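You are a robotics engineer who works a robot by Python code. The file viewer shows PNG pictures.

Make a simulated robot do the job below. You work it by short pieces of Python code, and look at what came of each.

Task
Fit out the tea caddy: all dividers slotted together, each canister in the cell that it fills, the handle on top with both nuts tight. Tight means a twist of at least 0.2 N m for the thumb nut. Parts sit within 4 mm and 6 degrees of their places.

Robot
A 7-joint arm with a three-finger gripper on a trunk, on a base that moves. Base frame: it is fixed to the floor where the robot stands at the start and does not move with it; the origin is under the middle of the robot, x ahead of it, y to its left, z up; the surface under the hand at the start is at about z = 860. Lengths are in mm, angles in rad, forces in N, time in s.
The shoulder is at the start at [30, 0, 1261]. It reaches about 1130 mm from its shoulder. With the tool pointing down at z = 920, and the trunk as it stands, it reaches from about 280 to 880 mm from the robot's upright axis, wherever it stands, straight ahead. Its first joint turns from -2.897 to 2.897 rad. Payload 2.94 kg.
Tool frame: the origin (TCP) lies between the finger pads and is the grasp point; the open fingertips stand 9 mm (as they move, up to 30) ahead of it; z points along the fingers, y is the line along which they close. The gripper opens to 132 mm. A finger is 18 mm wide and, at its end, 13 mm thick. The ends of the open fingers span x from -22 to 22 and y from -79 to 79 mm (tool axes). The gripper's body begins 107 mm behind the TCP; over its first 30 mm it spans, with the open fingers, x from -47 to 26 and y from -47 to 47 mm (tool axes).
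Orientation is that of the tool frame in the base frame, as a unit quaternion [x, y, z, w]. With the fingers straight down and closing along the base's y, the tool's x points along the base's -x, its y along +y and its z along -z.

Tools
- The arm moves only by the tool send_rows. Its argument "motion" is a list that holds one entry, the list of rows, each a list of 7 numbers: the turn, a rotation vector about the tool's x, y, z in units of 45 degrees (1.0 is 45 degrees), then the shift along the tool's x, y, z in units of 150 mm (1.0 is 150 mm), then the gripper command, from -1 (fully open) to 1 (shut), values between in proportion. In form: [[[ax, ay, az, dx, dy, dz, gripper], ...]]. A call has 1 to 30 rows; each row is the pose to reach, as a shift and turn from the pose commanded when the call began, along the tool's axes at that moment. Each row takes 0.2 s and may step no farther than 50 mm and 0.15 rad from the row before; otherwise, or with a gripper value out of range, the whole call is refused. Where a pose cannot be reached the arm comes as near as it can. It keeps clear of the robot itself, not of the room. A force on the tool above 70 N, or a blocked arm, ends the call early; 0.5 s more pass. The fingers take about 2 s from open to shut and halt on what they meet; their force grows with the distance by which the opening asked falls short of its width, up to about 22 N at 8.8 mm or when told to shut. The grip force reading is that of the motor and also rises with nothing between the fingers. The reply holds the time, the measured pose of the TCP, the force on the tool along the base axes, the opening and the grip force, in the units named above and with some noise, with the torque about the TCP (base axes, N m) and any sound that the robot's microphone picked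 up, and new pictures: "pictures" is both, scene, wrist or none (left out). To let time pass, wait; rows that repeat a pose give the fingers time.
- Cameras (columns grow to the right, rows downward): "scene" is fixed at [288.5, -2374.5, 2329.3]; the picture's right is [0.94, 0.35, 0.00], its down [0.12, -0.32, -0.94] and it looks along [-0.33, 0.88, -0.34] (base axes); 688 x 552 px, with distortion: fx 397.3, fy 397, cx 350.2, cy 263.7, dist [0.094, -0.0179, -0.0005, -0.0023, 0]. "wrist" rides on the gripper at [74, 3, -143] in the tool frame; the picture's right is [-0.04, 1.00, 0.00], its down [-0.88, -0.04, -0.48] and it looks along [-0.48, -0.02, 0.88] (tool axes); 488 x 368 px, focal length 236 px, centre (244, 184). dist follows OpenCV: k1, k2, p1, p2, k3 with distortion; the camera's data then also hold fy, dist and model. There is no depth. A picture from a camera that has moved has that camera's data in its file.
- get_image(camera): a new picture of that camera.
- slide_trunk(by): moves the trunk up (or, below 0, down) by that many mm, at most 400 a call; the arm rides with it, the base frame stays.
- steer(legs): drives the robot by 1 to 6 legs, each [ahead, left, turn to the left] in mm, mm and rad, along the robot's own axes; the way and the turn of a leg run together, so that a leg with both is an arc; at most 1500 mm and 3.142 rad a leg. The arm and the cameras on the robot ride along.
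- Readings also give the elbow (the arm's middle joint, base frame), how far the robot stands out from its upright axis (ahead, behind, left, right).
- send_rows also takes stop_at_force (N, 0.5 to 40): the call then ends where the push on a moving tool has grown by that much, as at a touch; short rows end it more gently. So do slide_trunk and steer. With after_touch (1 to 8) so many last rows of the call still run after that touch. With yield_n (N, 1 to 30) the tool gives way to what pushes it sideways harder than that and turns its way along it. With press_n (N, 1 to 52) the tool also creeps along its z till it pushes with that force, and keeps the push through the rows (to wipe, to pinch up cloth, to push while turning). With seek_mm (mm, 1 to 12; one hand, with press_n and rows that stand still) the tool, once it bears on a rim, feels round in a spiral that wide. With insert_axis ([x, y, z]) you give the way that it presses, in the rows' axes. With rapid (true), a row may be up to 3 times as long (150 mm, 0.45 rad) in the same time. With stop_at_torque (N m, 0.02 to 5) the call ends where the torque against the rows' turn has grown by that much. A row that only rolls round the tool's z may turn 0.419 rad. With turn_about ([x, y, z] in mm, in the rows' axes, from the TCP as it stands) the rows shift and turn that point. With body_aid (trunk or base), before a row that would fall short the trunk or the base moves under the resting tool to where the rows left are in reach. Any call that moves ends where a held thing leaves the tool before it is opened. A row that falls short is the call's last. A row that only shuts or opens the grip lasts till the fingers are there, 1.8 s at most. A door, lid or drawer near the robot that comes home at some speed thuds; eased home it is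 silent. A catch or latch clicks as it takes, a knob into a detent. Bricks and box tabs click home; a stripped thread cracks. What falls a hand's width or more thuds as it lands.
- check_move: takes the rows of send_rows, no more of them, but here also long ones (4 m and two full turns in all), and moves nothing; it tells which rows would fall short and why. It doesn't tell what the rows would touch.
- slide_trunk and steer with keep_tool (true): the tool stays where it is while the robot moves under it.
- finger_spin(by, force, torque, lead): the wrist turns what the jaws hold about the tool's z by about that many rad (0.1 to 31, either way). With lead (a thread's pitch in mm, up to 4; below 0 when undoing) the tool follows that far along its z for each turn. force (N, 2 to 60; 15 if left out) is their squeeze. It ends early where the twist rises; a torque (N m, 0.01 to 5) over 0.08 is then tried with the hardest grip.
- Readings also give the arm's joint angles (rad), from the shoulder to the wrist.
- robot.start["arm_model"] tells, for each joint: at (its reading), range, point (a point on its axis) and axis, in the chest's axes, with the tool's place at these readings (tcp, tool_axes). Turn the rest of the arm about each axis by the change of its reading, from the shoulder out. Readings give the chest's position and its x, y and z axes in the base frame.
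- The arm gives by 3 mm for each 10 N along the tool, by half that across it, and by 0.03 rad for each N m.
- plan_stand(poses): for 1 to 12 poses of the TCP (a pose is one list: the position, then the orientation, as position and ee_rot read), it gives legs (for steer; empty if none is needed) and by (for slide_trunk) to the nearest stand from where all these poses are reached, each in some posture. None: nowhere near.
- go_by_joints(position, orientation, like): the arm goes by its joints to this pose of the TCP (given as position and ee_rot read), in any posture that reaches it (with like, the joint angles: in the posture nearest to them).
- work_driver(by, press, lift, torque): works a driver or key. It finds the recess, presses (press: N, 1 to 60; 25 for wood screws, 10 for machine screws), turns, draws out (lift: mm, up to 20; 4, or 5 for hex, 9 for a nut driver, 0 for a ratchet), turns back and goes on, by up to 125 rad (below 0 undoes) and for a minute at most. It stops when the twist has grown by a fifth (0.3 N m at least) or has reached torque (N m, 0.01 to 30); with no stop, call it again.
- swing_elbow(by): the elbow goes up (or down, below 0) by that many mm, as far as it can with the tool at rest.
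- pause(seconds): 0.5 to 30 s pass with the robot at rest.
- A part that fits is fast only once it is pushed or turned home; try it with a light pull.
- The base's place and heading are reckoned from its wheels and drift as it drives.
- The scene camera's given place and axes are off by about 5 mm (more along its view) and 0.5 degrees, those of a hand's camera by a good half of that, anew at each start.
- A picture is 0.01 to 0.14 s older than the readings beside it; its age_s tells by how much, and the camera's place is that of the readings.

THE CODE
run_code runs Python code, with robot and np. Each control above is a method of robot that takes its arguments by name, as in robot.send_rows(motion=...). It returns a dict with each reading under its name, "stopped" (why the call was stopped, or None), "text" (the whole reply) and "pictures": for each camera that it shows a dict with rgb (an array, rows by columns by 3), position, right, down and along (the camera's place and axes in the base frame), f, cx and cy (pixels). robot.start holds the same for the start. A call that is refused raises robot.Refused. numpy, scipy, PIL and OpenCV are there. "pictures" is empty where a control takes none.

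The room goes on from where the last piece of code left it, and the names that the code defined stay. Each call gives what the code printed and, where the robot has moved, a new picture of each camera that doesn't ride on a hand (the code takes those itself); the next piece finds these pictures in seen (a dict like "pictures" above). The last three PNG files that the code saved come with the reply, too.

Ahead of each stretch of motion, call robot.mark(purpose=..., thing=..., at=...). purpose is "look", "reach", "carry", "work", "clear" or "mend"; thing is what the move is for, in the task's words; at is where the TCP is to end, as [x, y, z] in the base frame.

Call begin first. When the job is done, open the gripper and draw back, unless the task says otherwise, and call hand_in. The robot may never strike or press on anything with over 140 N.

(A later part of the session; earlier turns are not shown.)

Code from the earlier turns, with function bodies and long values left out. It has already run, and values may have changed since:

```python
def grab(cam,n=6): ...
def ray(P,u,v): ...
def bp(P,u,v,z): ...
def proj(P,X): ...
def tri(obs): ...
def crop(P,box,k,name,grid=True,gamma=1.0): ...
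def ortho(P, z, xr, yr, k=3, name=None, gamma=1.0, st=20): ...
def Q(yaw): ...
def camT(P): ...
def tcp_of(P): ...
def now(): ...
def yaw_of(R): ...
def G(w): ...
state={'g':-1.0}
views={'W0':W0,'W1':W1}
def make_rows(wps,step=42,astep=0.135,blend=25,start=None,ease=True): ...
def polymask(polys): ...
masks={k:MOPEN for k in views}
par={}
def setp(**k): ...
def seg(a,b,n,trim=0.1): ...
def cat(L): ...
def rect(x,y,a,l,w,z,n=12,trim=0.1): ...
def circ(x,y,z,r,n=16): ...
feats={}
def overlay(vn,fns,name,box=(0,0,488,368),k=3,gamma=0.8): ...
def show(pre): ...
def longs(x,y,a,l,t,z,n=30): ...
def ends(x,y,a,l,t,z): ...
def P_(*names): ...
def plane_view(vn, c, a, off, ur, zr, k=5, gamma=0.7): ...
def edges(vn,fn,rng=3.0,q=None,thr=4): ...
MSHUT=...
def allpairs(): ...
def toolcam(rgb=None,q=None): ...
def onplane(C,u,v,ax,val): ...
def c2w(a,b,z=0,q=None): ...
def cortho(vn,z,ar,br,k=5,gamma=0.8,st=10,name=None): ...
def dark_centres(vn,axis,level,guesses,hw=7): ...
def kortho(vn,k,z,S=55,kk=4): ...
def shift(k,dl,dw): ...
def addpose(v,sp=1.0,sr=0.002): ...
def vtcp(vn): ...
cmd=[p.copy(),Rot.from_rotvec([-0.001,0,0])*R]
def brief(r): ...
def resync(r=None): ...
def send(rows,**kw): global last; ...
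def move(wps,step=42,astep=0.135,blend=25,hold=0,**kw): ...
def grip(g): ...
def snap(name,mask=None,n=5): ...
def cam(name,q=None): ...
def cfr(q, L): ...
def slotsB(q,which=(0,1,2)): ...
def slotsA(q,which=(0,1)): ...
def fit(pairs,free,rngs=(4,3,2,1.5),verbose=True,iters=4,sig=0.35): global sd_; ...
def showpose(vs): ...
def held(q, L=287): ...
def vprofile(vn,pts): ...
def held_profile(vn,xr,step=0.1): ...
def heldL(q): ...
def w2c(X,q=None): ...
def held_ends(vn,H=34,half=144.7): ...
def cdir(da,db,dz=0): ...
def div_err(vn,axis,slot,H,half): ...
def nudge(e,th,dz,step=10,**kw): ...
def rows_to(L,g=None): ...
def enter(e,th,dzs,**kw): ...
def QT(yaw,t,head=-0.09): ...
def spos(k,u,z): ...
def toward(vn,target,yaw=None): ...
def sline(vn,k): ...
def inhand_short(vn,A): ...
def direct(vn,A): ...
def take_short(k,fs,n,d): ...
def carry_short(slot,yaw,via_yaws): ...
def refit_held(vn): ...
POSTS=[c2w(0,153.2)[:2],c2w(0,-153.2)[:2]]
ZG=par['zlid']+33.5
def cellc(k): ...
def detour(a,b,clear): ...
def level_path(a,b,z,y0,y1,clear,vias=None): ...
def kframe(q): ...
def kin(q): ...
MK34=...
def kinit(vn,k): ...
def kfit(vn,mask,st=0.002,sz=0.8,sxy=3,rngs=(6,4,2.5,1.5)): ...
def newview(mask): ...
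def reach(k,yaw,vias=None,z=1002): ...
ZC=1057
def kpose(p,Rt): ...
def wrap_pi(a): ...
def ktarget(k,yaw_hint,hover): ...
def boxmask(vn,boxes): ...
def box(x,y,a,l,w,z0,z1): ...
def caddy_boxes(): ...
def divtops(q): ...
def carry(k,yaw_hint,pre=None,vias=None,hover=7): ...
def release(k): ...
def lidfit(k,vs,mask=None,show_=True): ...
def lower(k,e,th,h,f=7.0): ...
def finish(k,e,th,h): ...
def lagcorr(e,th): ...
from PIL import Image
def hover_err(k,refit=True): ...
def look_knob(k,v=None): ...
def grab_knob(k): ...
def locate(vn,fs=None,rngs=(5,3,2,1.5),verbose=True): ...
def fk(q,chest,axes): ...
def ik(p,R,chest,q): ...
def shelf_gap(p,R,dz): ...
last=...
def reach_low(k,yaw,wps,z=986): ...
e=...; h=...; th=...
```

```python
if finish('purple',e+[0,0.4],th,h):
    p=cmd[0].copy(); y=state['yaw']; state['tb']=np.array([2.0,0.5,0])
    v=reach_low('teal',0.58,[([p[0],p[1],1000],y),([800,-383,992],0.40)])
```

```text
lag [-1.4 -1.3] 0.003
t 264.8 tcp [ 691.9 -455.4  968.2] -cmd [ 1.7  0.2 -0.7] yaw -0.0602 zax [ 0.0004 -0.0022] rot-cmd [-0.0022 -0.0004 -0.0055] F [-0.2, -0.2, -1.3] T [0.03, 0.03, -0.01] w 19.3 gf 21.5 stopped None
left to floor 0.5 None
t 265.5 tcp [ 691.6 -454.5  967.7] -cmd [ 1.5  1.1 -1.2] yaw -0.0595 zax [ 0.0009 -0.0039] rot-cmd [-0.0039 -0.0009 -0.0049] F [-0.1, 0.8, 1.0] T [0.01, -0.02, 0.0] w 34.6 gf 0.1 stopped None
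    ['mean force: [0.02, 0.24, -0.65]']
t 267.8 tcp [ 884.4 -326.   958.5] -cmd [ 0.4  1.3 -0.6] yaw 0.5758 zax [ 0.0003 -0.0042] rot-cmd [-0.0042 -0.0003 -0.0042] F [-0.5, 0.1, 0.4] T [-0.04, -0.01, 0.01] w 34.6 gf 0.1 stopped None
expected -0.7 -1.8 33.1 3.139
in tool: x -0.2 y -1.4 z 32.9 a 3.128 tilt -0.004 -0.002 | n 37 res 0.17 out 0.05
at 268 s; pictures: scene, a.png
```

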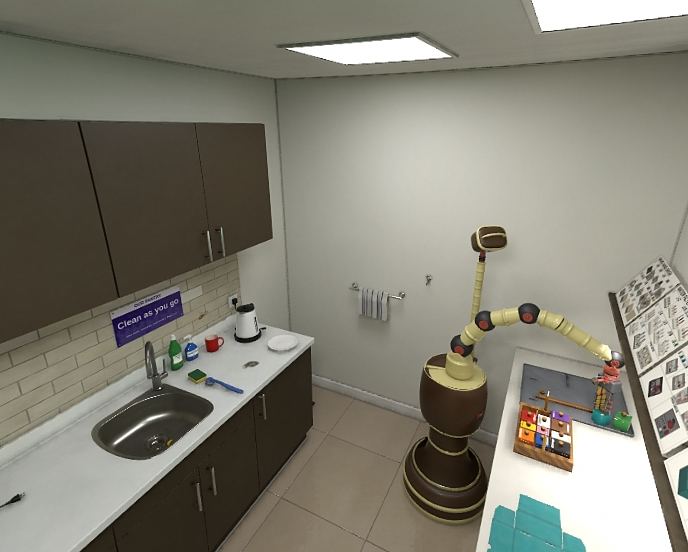

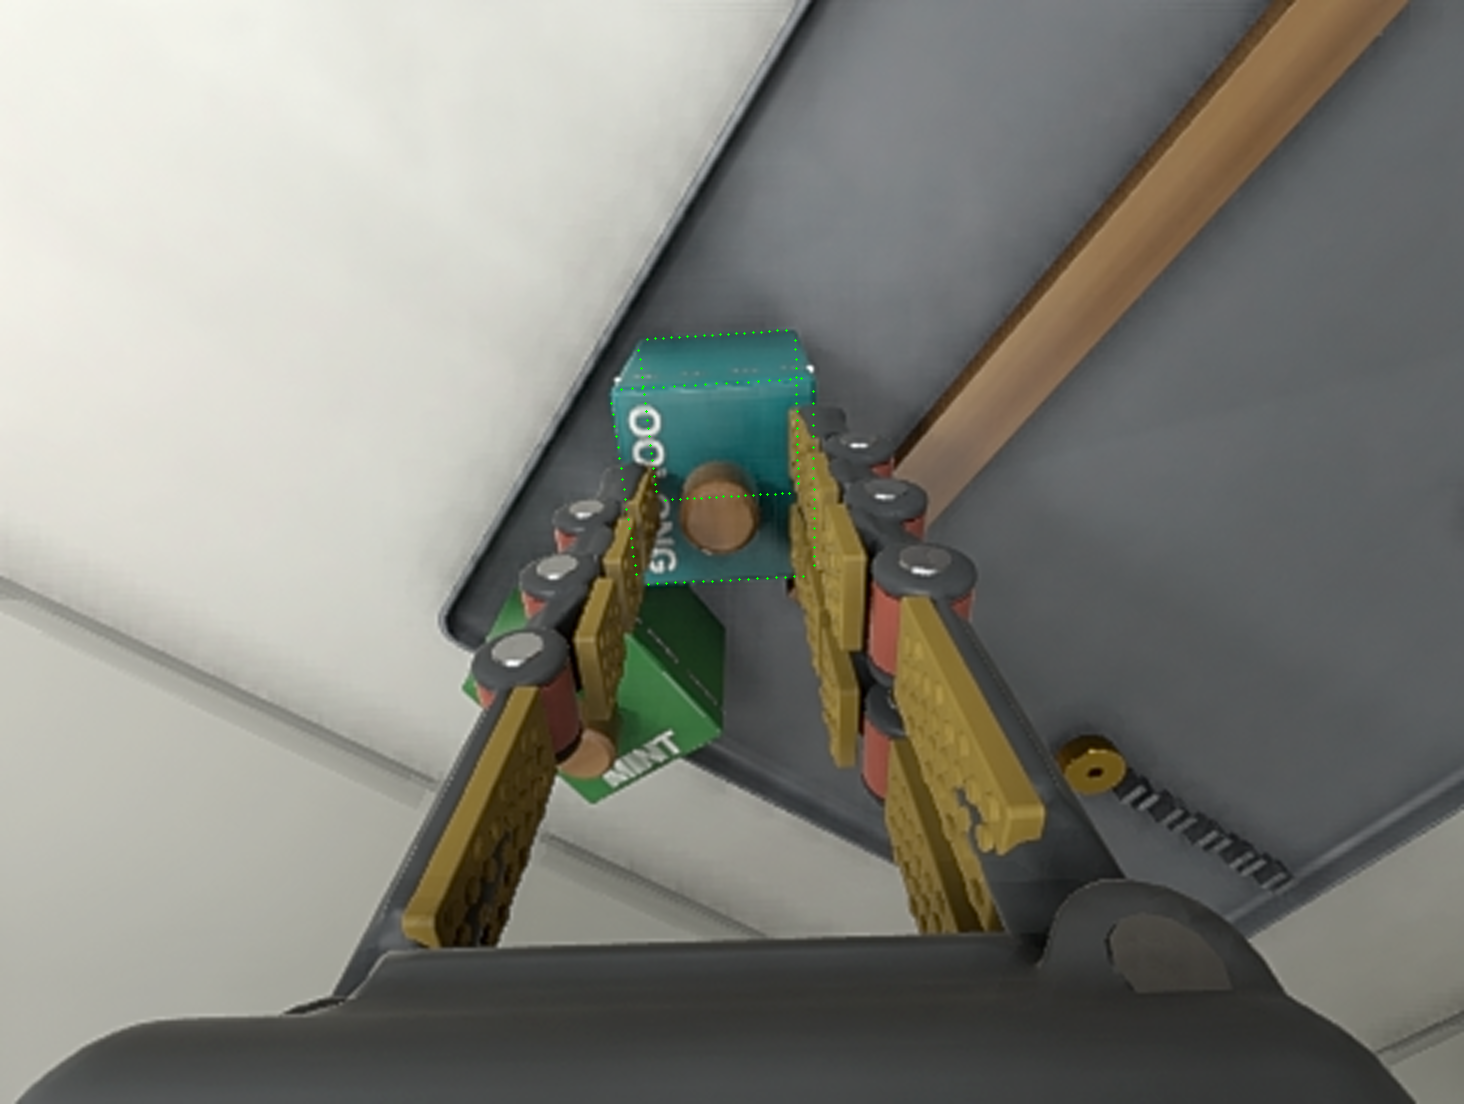

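```python
v=grab_knob('teal')
if 17<last['gripper_width']<22:
    p=cmd[0].copy(); y=state['yaw']
    state['cb']=np.array([1.0,1.0,0])
    e,th,h=carry('teal',1.468,pre=[(p+[0,0,24],y),([815,-340,995],y+0.2),([785,-395,ZC],y+0.5)],vias=[c2w(35,98)[:2]])
```

```text
t 268.8 tcp [ 886.1 -326.   958.9] -cmd [ 2.1  1.3 -0.3] yaw 0.5737 zax [-0.0002 -0.0059] rot-cmd [-0.0059  0.0002 -0.0063] F [0.3, 0.4, -0.4] T [0.01, -0.01, -0.01] w 19.1 gf 21.9 stopped None
    ['mean force: [0.02, -0.04, -0.08]']
in tool: x 0.5 y 0.2 z 33.1 a 3.125 tilt -0.004 -0.003 | n 32 res 0.21 out 0.09
t 271.5 tcp [ 619.4 -447.4 1015.6] -cmd [ 0.9  0.5 -0.7] yaw 1.4464 zax [-0.0019 -0.0027] rot-cmd [-0.0027  0.0019 -0.0051] F [0.6, 0.4, -0.7] T [-0.01, -0.03, -0.02] w 19.1 gf 21.6 stopped None
in tool: x 0.5 y 0.6 z 33.0 a 3.126 tilt -0.004 -0.002 | n 32 res 0.14 out 0.00
n 30 median abs res px 0.155 frac>0.7 0.0
W89 [-0.9  0.4 -0. ] [0.     0.     0.0002]
teal need da,db [ 0.96 -0.03] dyaw 0.006 bottom over rim 9.3 lean [-0.005  0.   ]
at 272 s; pictures: scene, c.png, a.png, b.png
```

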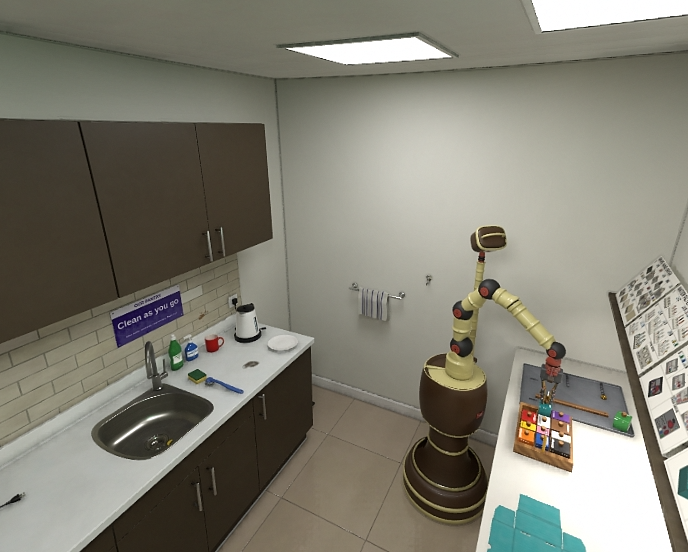

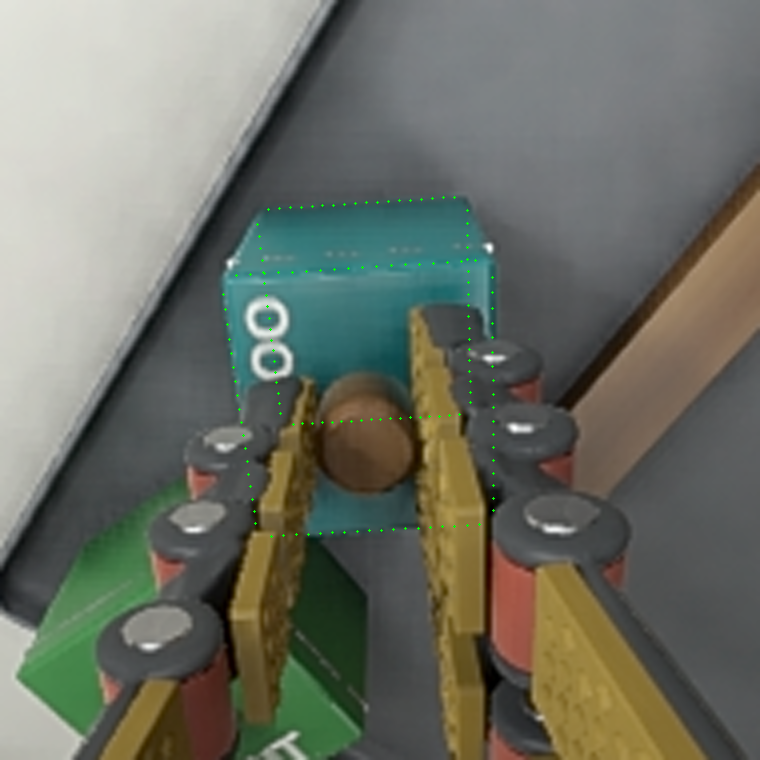

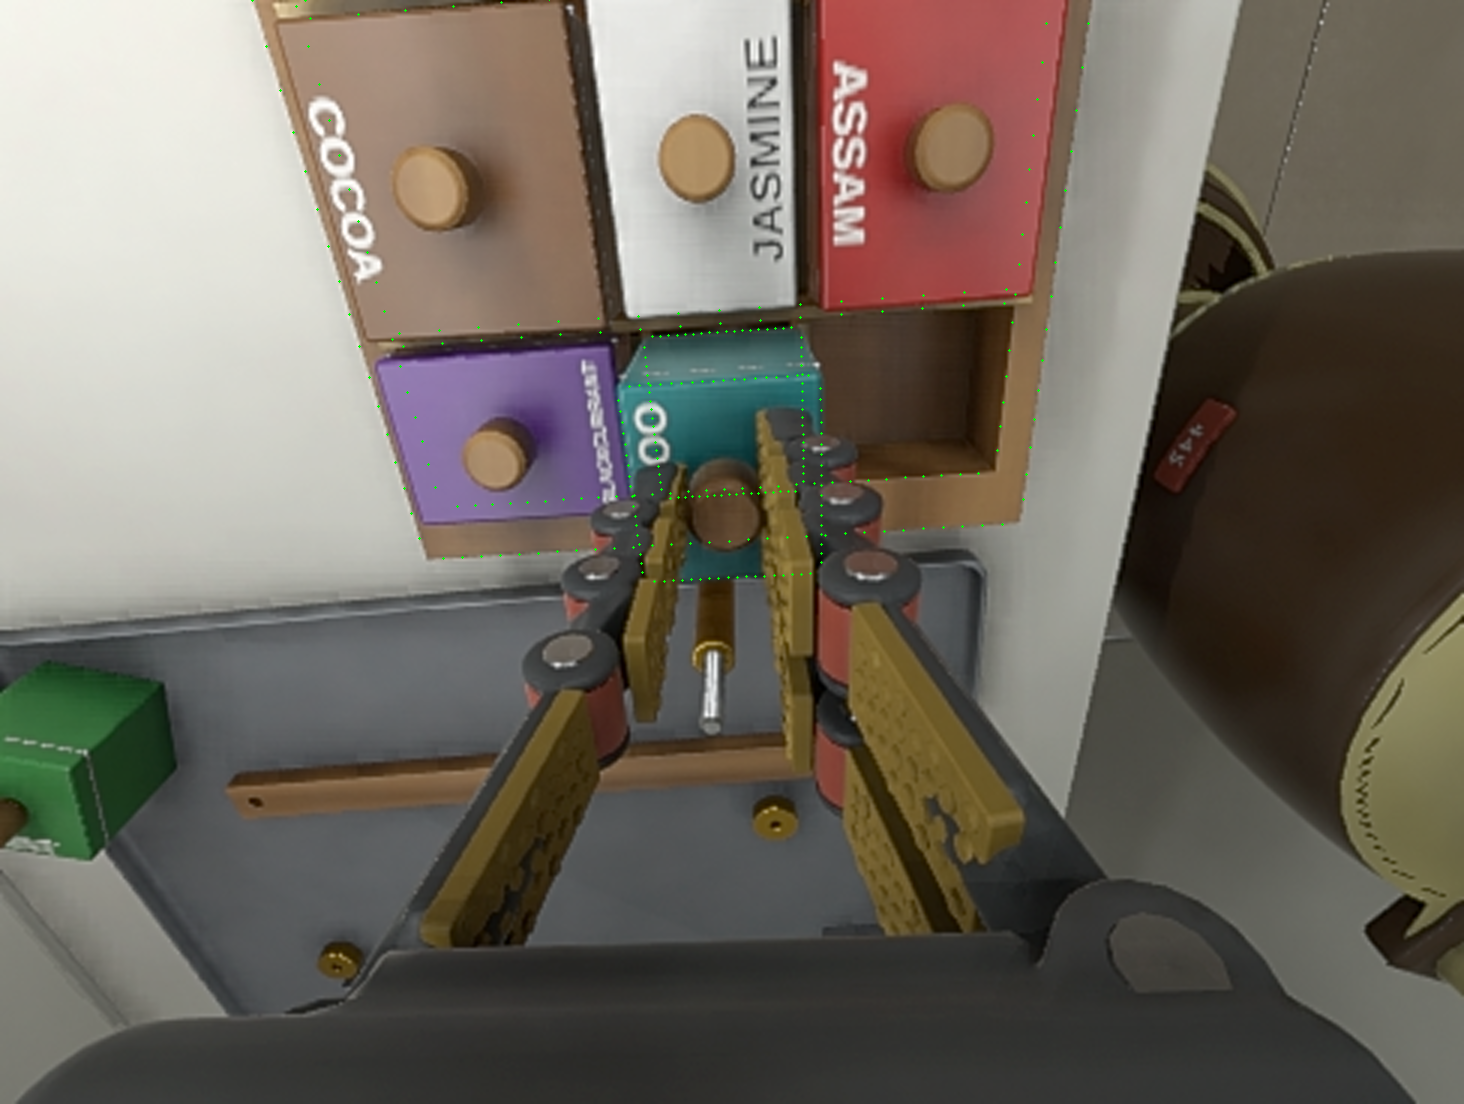

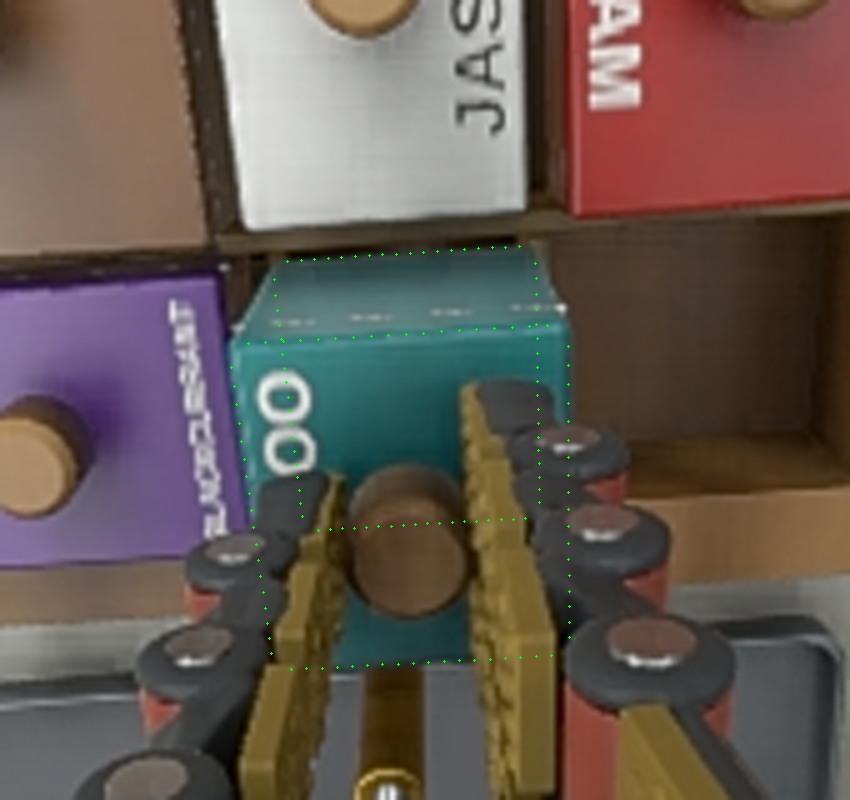

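```python
print([shelf_gap([x,-326,z],Q(0),0)[0] for x,z in((830,992),(880,986),(933,980),(955,970),(973,959),(973,974),(930,982))])
if finish('teal',np.array([0.6,0]),th,h):
    p=cmd[0].copy(); y=state['yaw']; k='green'; T=np.array([par[k+'_x'],par[k+'_y'],ZG])-[1.5,0.8,0]; u=np.array([np.cos(.1),np.sin(.1),0])
    robot.mark(purpose='reach',thing='green canister',at=T.round(0).tolist())
    move([([p[0],p[1],1000],y),(c2w(62,104,1000),y-0.12),([825,-352,992],0.45),(T-75*u+[0,0,24],0.1),(T-32*u+[0,0,19],0.1),(T,0.1)],step=40,astep=0.14,blend=12)
    state['yaw']=0.1; v=look_knob(k)
```

```text
[92, 74, 64, 70, 79, 67, 63]
lag [-0.3 -0.8] 0.005
t 274.3 tcp [ 621.5 -445.   969.2] -cmd [2.2 2.8 0.1] yaw 1.4466 zax [-0.004  -0.0002] rot-cmd [-0.0003  0.004  -0.0099] F [0.2, 0.8, -1.1] T [-0.01, 0.01, -0.03] w 19.1 gf 22.1 stopped None
left to floor 2.5 None
t 275.1 tcp [ 621.5 -444.8  969. ] -cmd [ 2.2  2.9 -0.1] yaw 1.4547 zax [-0.0038 -0.002 ] rot-cmd [-0.002   0.0038 -0.0018] F [-0.2, -0.2, -0.3] T [-0.01, -0.01, 0.01] w 34.4 gf 0.0 stopped None
    ['mean force: [0.12, 0.27, -0.82]']
t 278.6 tcp [ 975.  -323.2  958.6] -cmd [ 3.1  1.1 -0.6] yaw 0.0955 zax [0.0013 0.0003] rot-cmd [ 0.0003 -0.0013 -0.0045] F [-0.2, -0.4, -0.5] T [0.0, -0.05, 0.01] w 34.4 gf 0.1 stopped None
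expected 1.9 -0.1 32.3 -1.059
in tool: x 2.1 y -0.4 z 32.7 a -1.053 tilt 0.000 0.001 | n 30 res 0.04 out 0.00
at 279 s; pictures: scene, a.png
```

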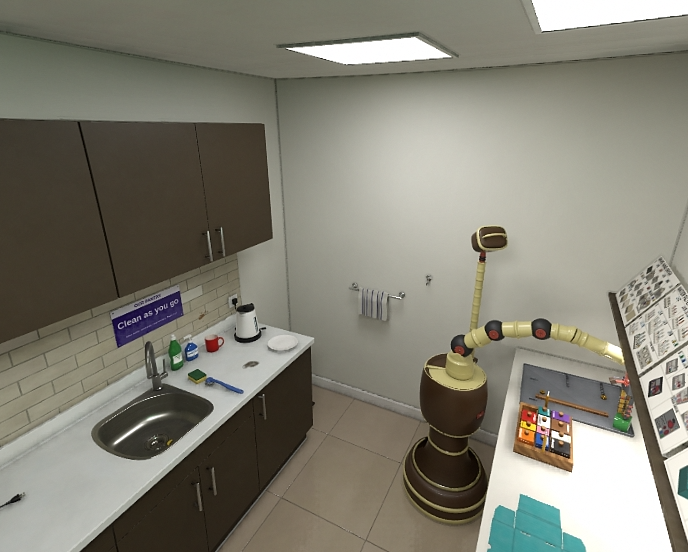

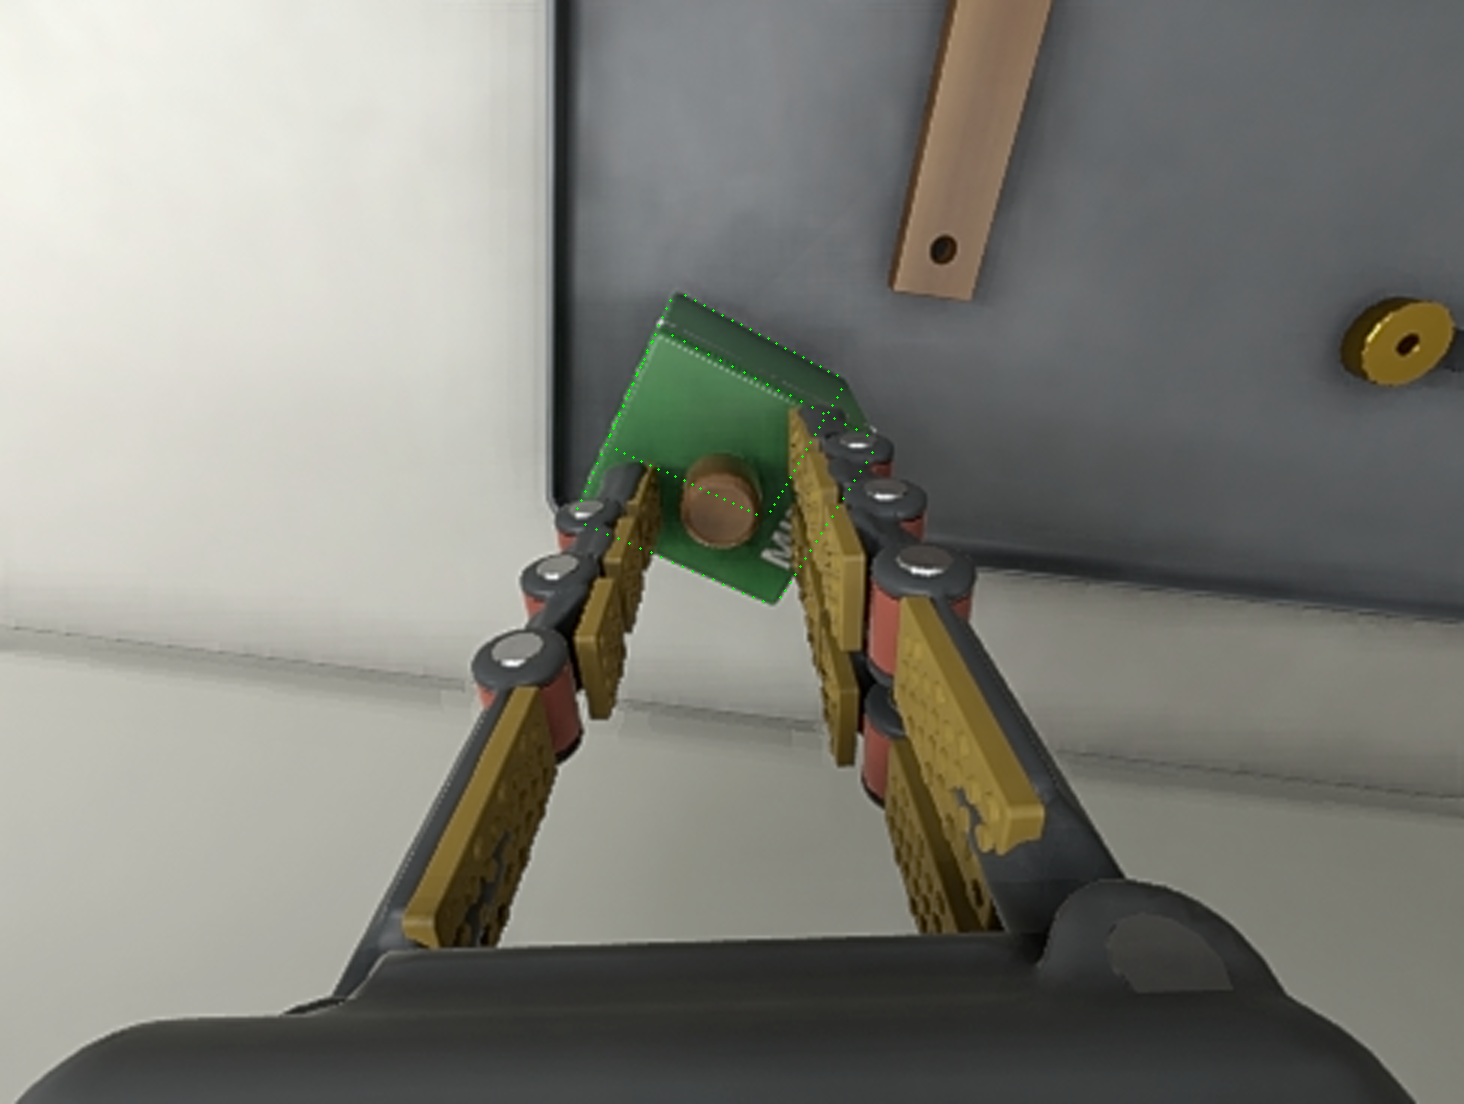

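```python
v=grab_knob('green')
if 17<last['gripper_width']<22:
    p=cmd[0].copy(); y=state['yaw']
    state['cb']=np.array([0.5,1.5,0])
    e,th,h=carry('green',-1.16,pre=[(p+[-6,0,14],y),([815,-315,990],y-0.2),([740,-318,ZC],y-0.45)])
```

```text
shift [2.1 0.  0. ]
t 280.3 tcp [ 973.  -323.5  958.8] -cmd [ 3.3  1.1 -0.4] yaw 0.0977 zax [ 0.0007 -0.0025] rot-cmd [-0.0025 -0.0007 -0.0023] F [-0.6, 0.3, -0.1] T [-0.02, -0.03, 0.01] w 19.0 gf 21.8 stopped None
    ['mean force: [0.09, -0.15, 0.03]']
in tool: x 0.1 y 0.5 z 32.6 a -1.047 tilt -0.000 0.002 | n 24 res 0.05 out 0.00
t 283.8 tcp [ 555.7 -439.6 1016.1] -cmd [2.3 2.9 0.3] yaw -1.1548 zax [ 0.0012 -0.0055] rot-cmd [-0.0055 -0.0013 -0.005 ] F [0.1, -0.2, -1.1] T [-0.02, 0.0, -0.01] w 18.6 gf 22.4 stopped None
in tool: x 0.8 y 1.0 z 32.7 a -1.015 tilt -0.000 0.002 | n 24 res 0.12 out 0.00
n 61 median abs res px 0.117 frac>0.7 0.08
W92 [ 0.   0.1 -0.2] [0.0001 0.0003 0.0001]
green need da,db [-1.77 -1.2 ] dyaw 0.037 bottom over rim 11.1 lean [ 0.    -0.004]
at 284 s; pictures: scene, c.png, a.png, b.png
```

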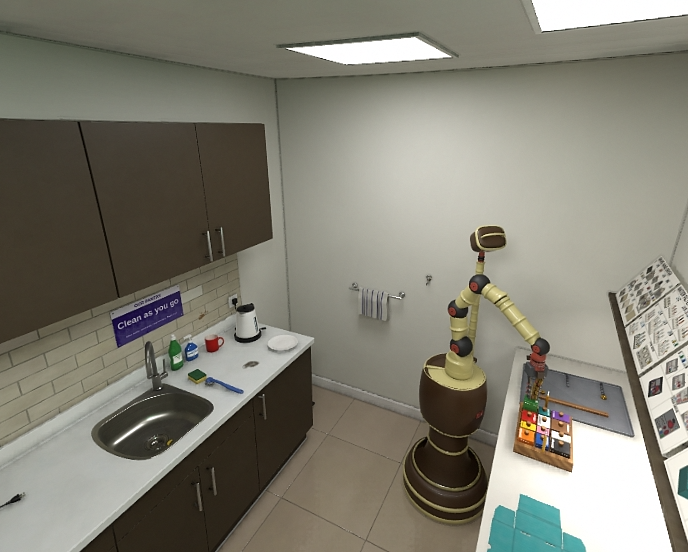

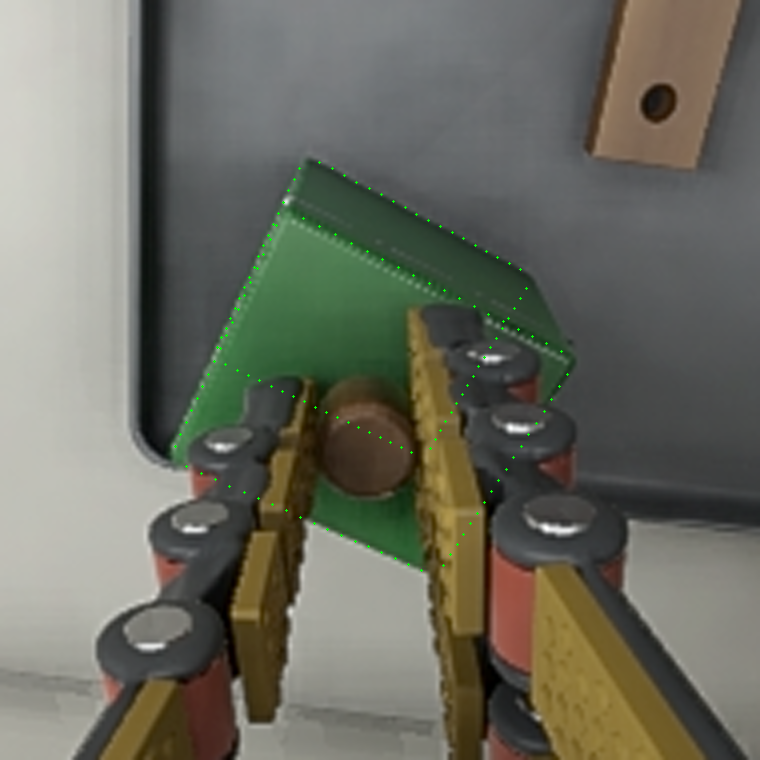

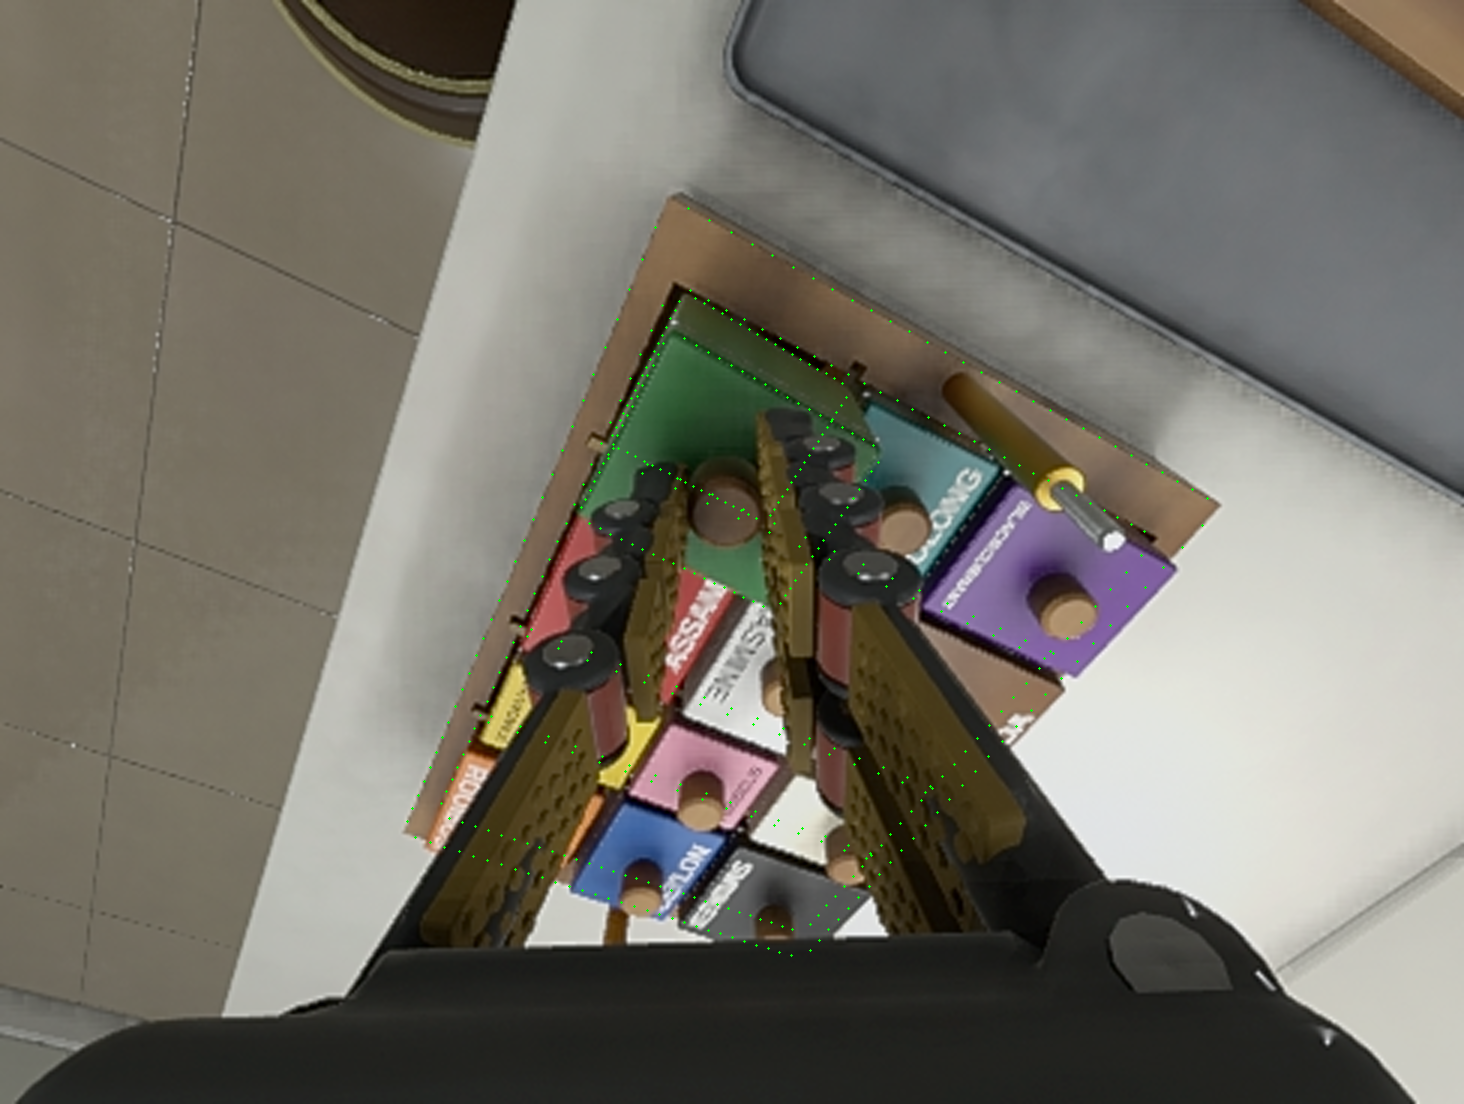

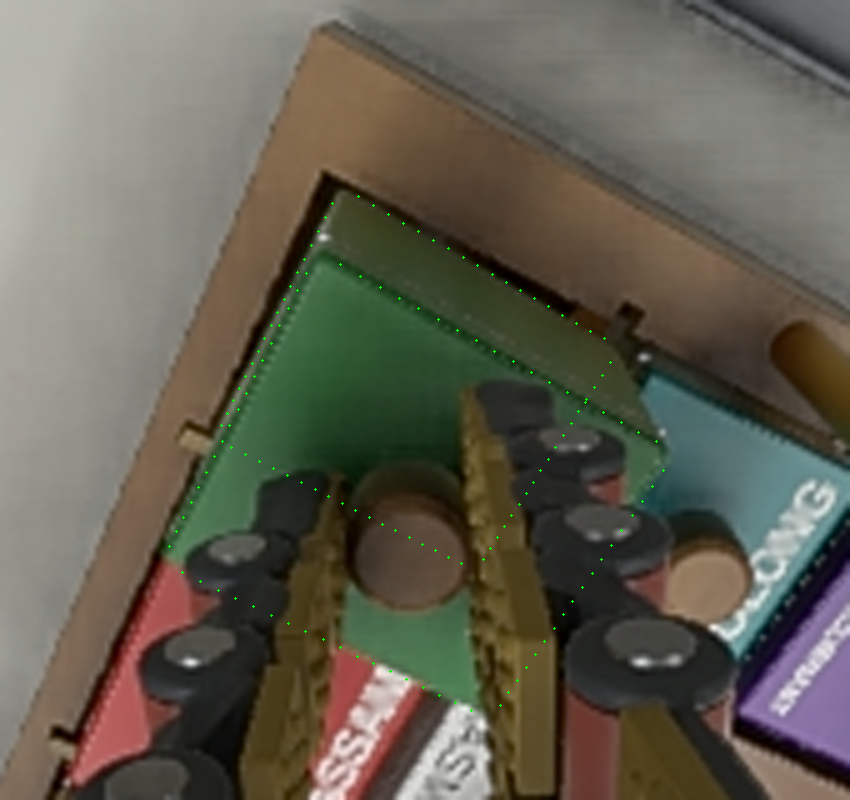

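```python
left=lower('green',e*0.85,th*0.95,h); state['yaw']+=th*0.95
if -2.5<left<3: release('green')
v=newview(MK34); locate(v,['cout'],rngs=(3,2,1.5)); overlay(v,['cout'],'a.png')
```

```text
t 286.3 tcp [ 552.9 -442.6  967.9] -cmd [1.2 0.7 1.1] yaw -1.1189 zax [-0.0021 -0.0048] rot-cmd [-0.0048  0.0021 -0.0045] F [-1.0, -0.2, 2.7] T [0.01, 0.04, 0.01] w 18.6 gf 21.8 stopped None
left to floor 1.0 None
t 287.3 tcp [ 553.8 -440.6  966.6] -cmd [ 2.   2.7 -0.2] yaw -1.1181 zax [-0.0022 -0.0051] rot-cmd [-0.0051  0.0022 -0.0037] F [0.3, 0.2, 0.6] T [0.03, 0.05, 0.0] w 34.0 gf 0.0 stopped None
    ['mean force: [-0.33, -0.76, 1.53]']
n 58 median abs res px 0.101 frac>0.7 0.03
W93 [-0.1 -0.8 -0.3] [ 0.0002  0.0007 -0.001 ]
at 287 s; pictures: scene, a.png
```

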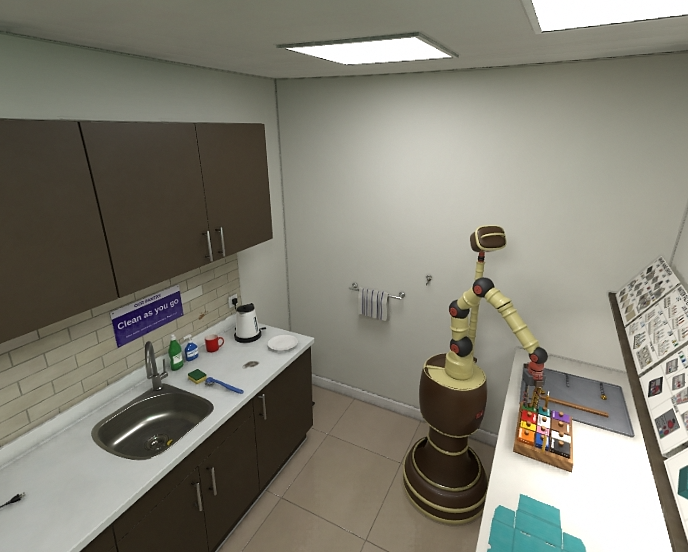

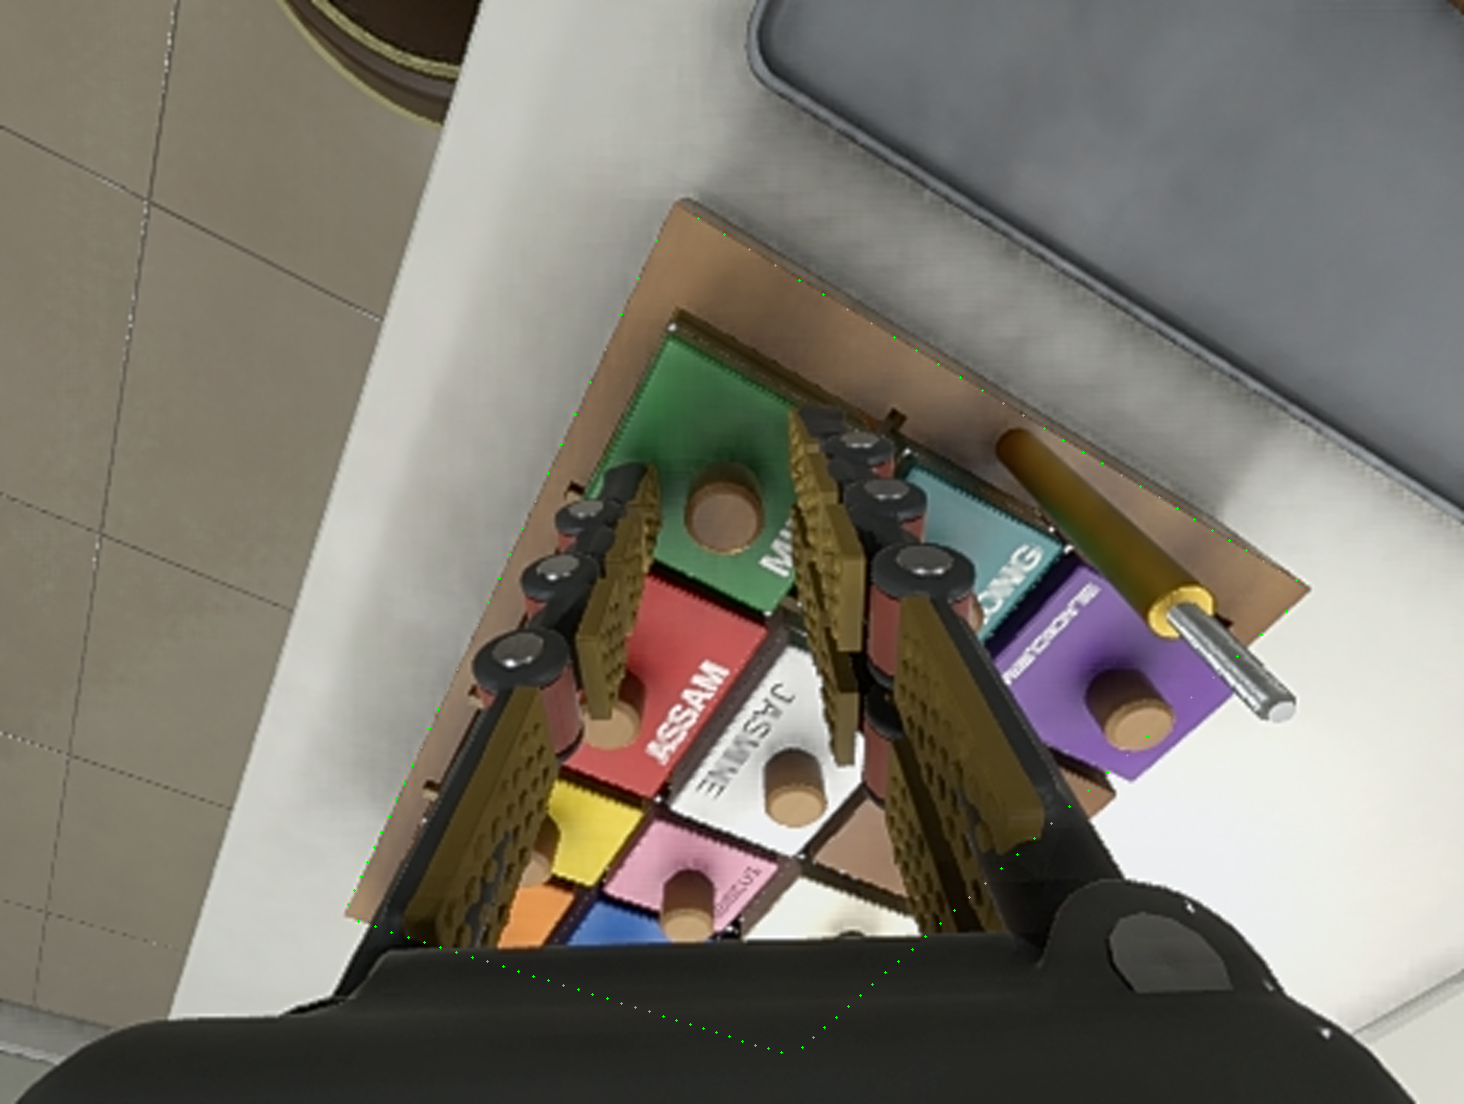

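```python
setp(p0_x=POSTS[0][0],p0_y=POSTS[0][1],p1_x=POSTS[1][0],p1_y=POSTS[1][1],p_zs=999.,p_zt=1027.,p_R=6.,p_r=3.,p_rt=2.2)
for i in(0,1):
    feats['sh%d'%i]=lambda q,i=i: circ(q['p%d_x'%i],q['p%d_y'%i],q['p_zs'],q['p_R'],16)
    feats['tip%d'%i]=lambda q,i=i: circ(q['p%d_x'%i],q['p%d_y'%i],q['p_zt'],q['p_rt'],10)
PV=[(0,'W59'),(0,'W76'),(0,'W86'),(0,'W89'),(0,'W92'),(0,'W93'),(1,'W63'),(1,'W69'),(1,'W72'),(1,'W76'),(1,'W80')]
def montage(PV,extra=[],name='a.png',k=5,h=38):
    T=[]
    for i,v in PV:
        u=proj(cam(v),np.array([[par['p%d_x'%i],par['p%d_y'%i],1015]]))[0]; x0=int(np.clip(u[0]-h,0,488-2*h)); y0=int(np.clip(u[1]-h,0,368-2*h))
        overlay(v,['sh%d'%i,'tip%d'%i]+[f%(i,v) for f in extra],'tmp.png',(x0,y0,x0+2*h,y0+2*h),k); T.append(np.array(Image.open('tmp.png')))
    while len(T)%4: T.append(T[0]*0)
    Image.fromarray(np.concatenate([np.concatenate(T[j:j+4],1) for j in range(0,len(T),4)],0)).save(name)
montage(PV)
import os; os.remove('tmp.png')
```

```text
at 287 s; pictures: a.png
```

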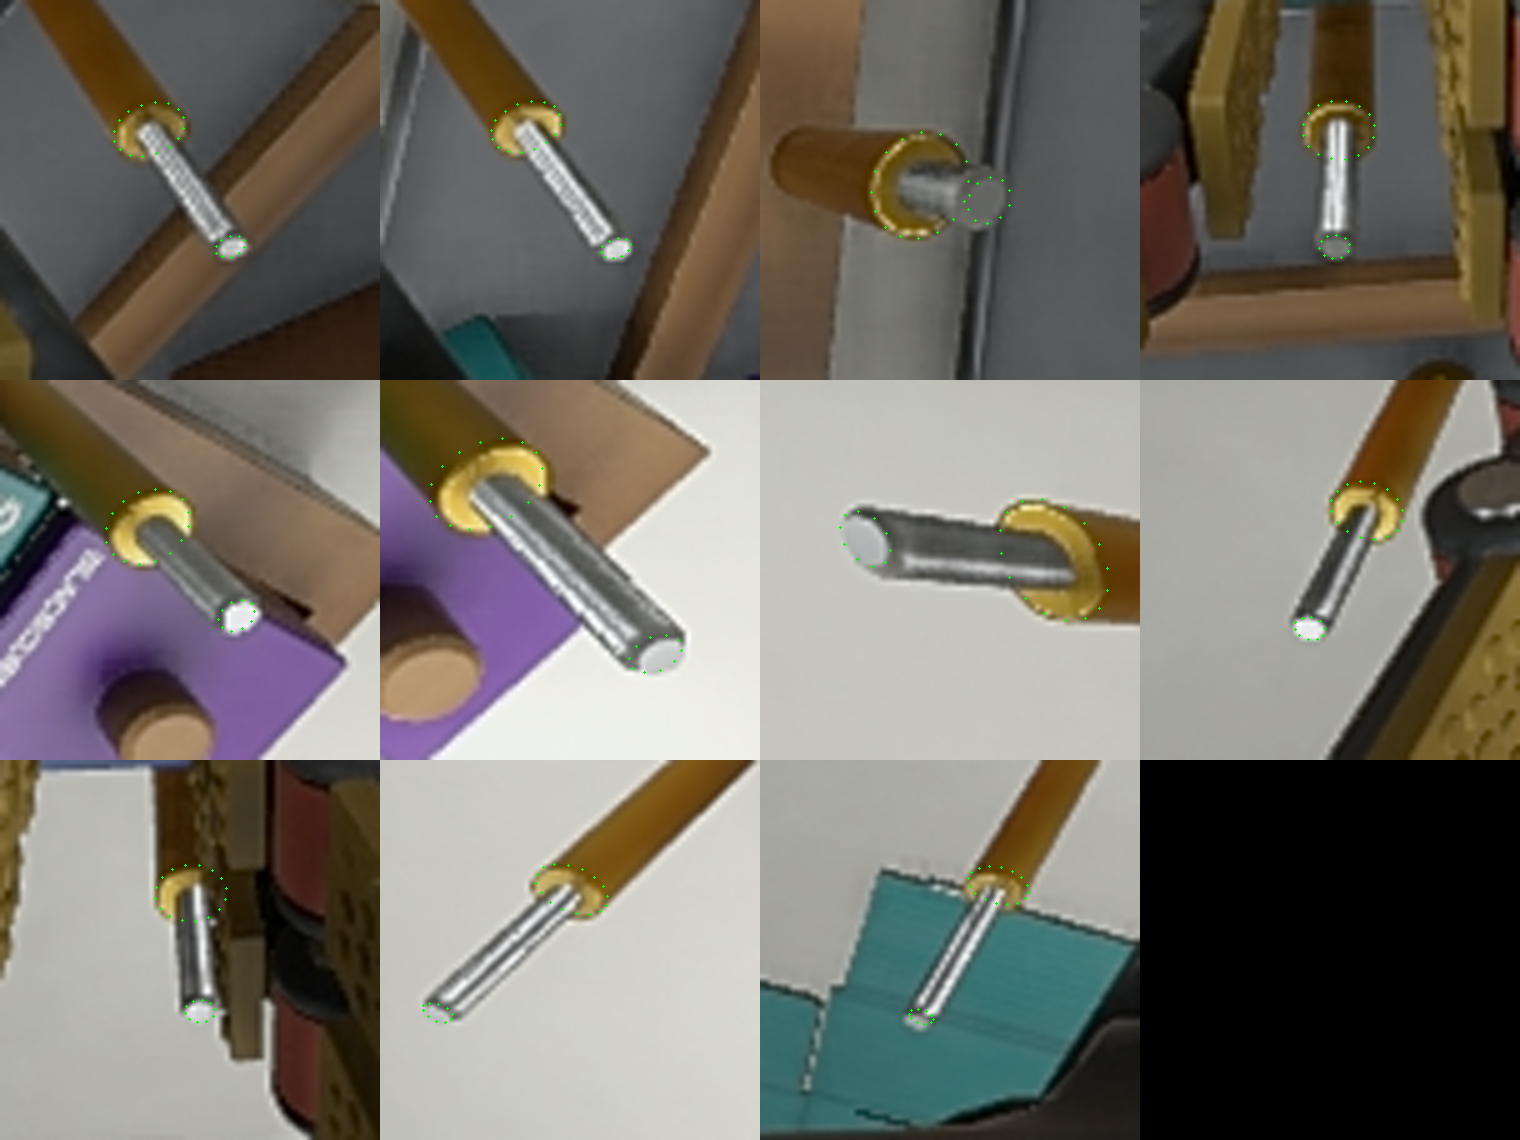

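```python
def silfeat(i,v,r,z0,z1,n=8):
    c=cam(v)['position']; d=np.array([par['p%d_x'%i],par['p%d_y'%i]])-c[:2]; L=np.linalg.norm(d); d/=L; nn=np.array([-d[1],d[0]])
    def f(q):
        X=[];N=[]
        for s in(-1,1):
            R=q[r]; w=s*nn*np.sqrt(1-(R/L)**2)-d*R/L
            for z in np.linspace(z0,z1,n): X.append([q['p%d_x'%i]+R*w[0],q['p%d_y'%i]+R*w[1],z]); N.append([w[0],w[1],0])
        return np.array(X),np.tile([0,0,1.],(len(X),1)),np.array(N)
    return f
pairs=[]; PV2=[p for p in PV if p not in[(1,'W72')]]
for i,v in PV2:
    views['p'+v]=views[v]
    feats['st%d%s'%(i,v)]=silfeat(i,v,'p_r',1006,1023); feats['po%d%s'%(i,v)]=silfeat(i,v,'p_R',945,992)
    pairs+=[(v,'st%d%s'%(i,v)),(v,'po%d%s'%(i,v)),(v,'sh%d'%i),(v,'tip%d'%i)]
old={v:masks[v] for i,v in PV2}
for i,v in PV2: masks[v]=MK34&MSHUT
R=fit(pairs,['p0_x','p0_y','p1_x','p1_y','p_zs','p_zt','p_R','p_r','p_rt'],rngs=(1.5,1.2,1.0))
masks.update(old)
for k in['p0_x','p0_y','p1_x','p1_y','p_zs','p_zt','p_R','p_r','p_rt']: print(k,round(par[k],2),round(sd_[k],2))
print(w2c(np.array([[par['p0_x'],par['p0_y'],0],[par['p1_x'],par['p1_y'],0]]))[:,:2].round(2))
for kk,x in R.items():
    if kk[1].startswith('st'): print(kk,len(x),np.median(x[:len(x)//2]).round(2),np.median(x[len(x)//2:]).round(2))
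montage(PV2,['st%d%s','po%d%s']); os.remove('tmp.png')
```

```text
n 551 median abs res px 0.269 frac>0.7 0.15
p0_x 629.42 0.03
p0_y -404.21 0.03
p1_x 598.2 0.03
p1_y -708.98 0.06
p_zs 1000.37 0.08
p_zt 1027.48 0.06
p_R 5.81 0.02
p_r 2.92 0.03
p_rt 2.03 0.04
[[-1.1000e-01  1.5336e+02]
 [ 8.0000e-02 -1.5302e+02]]
('W59', 'st0W59') 13 0.89 -0.09
('W76', 'st0W76') 16 0.37 0.26
('W86', 'st0W86') 16 0.01 -0.29
('W89', 'st0W89') 9 -0.64 -0.65
('W92', 'st0W92') 16 0.54 -0.19
('W93', 'st0W93') 15 0.05 -0.24
('W63', 'st1W63') 16 0.19 -0.24
('W69', 'st1W69') 16 -0.01 0.02
('W76', 'st1W76') 16 -0.1 -0.14
('W80', 'st1W80') 16 0.74 0.99
at 287 s; pictures: a.png
```

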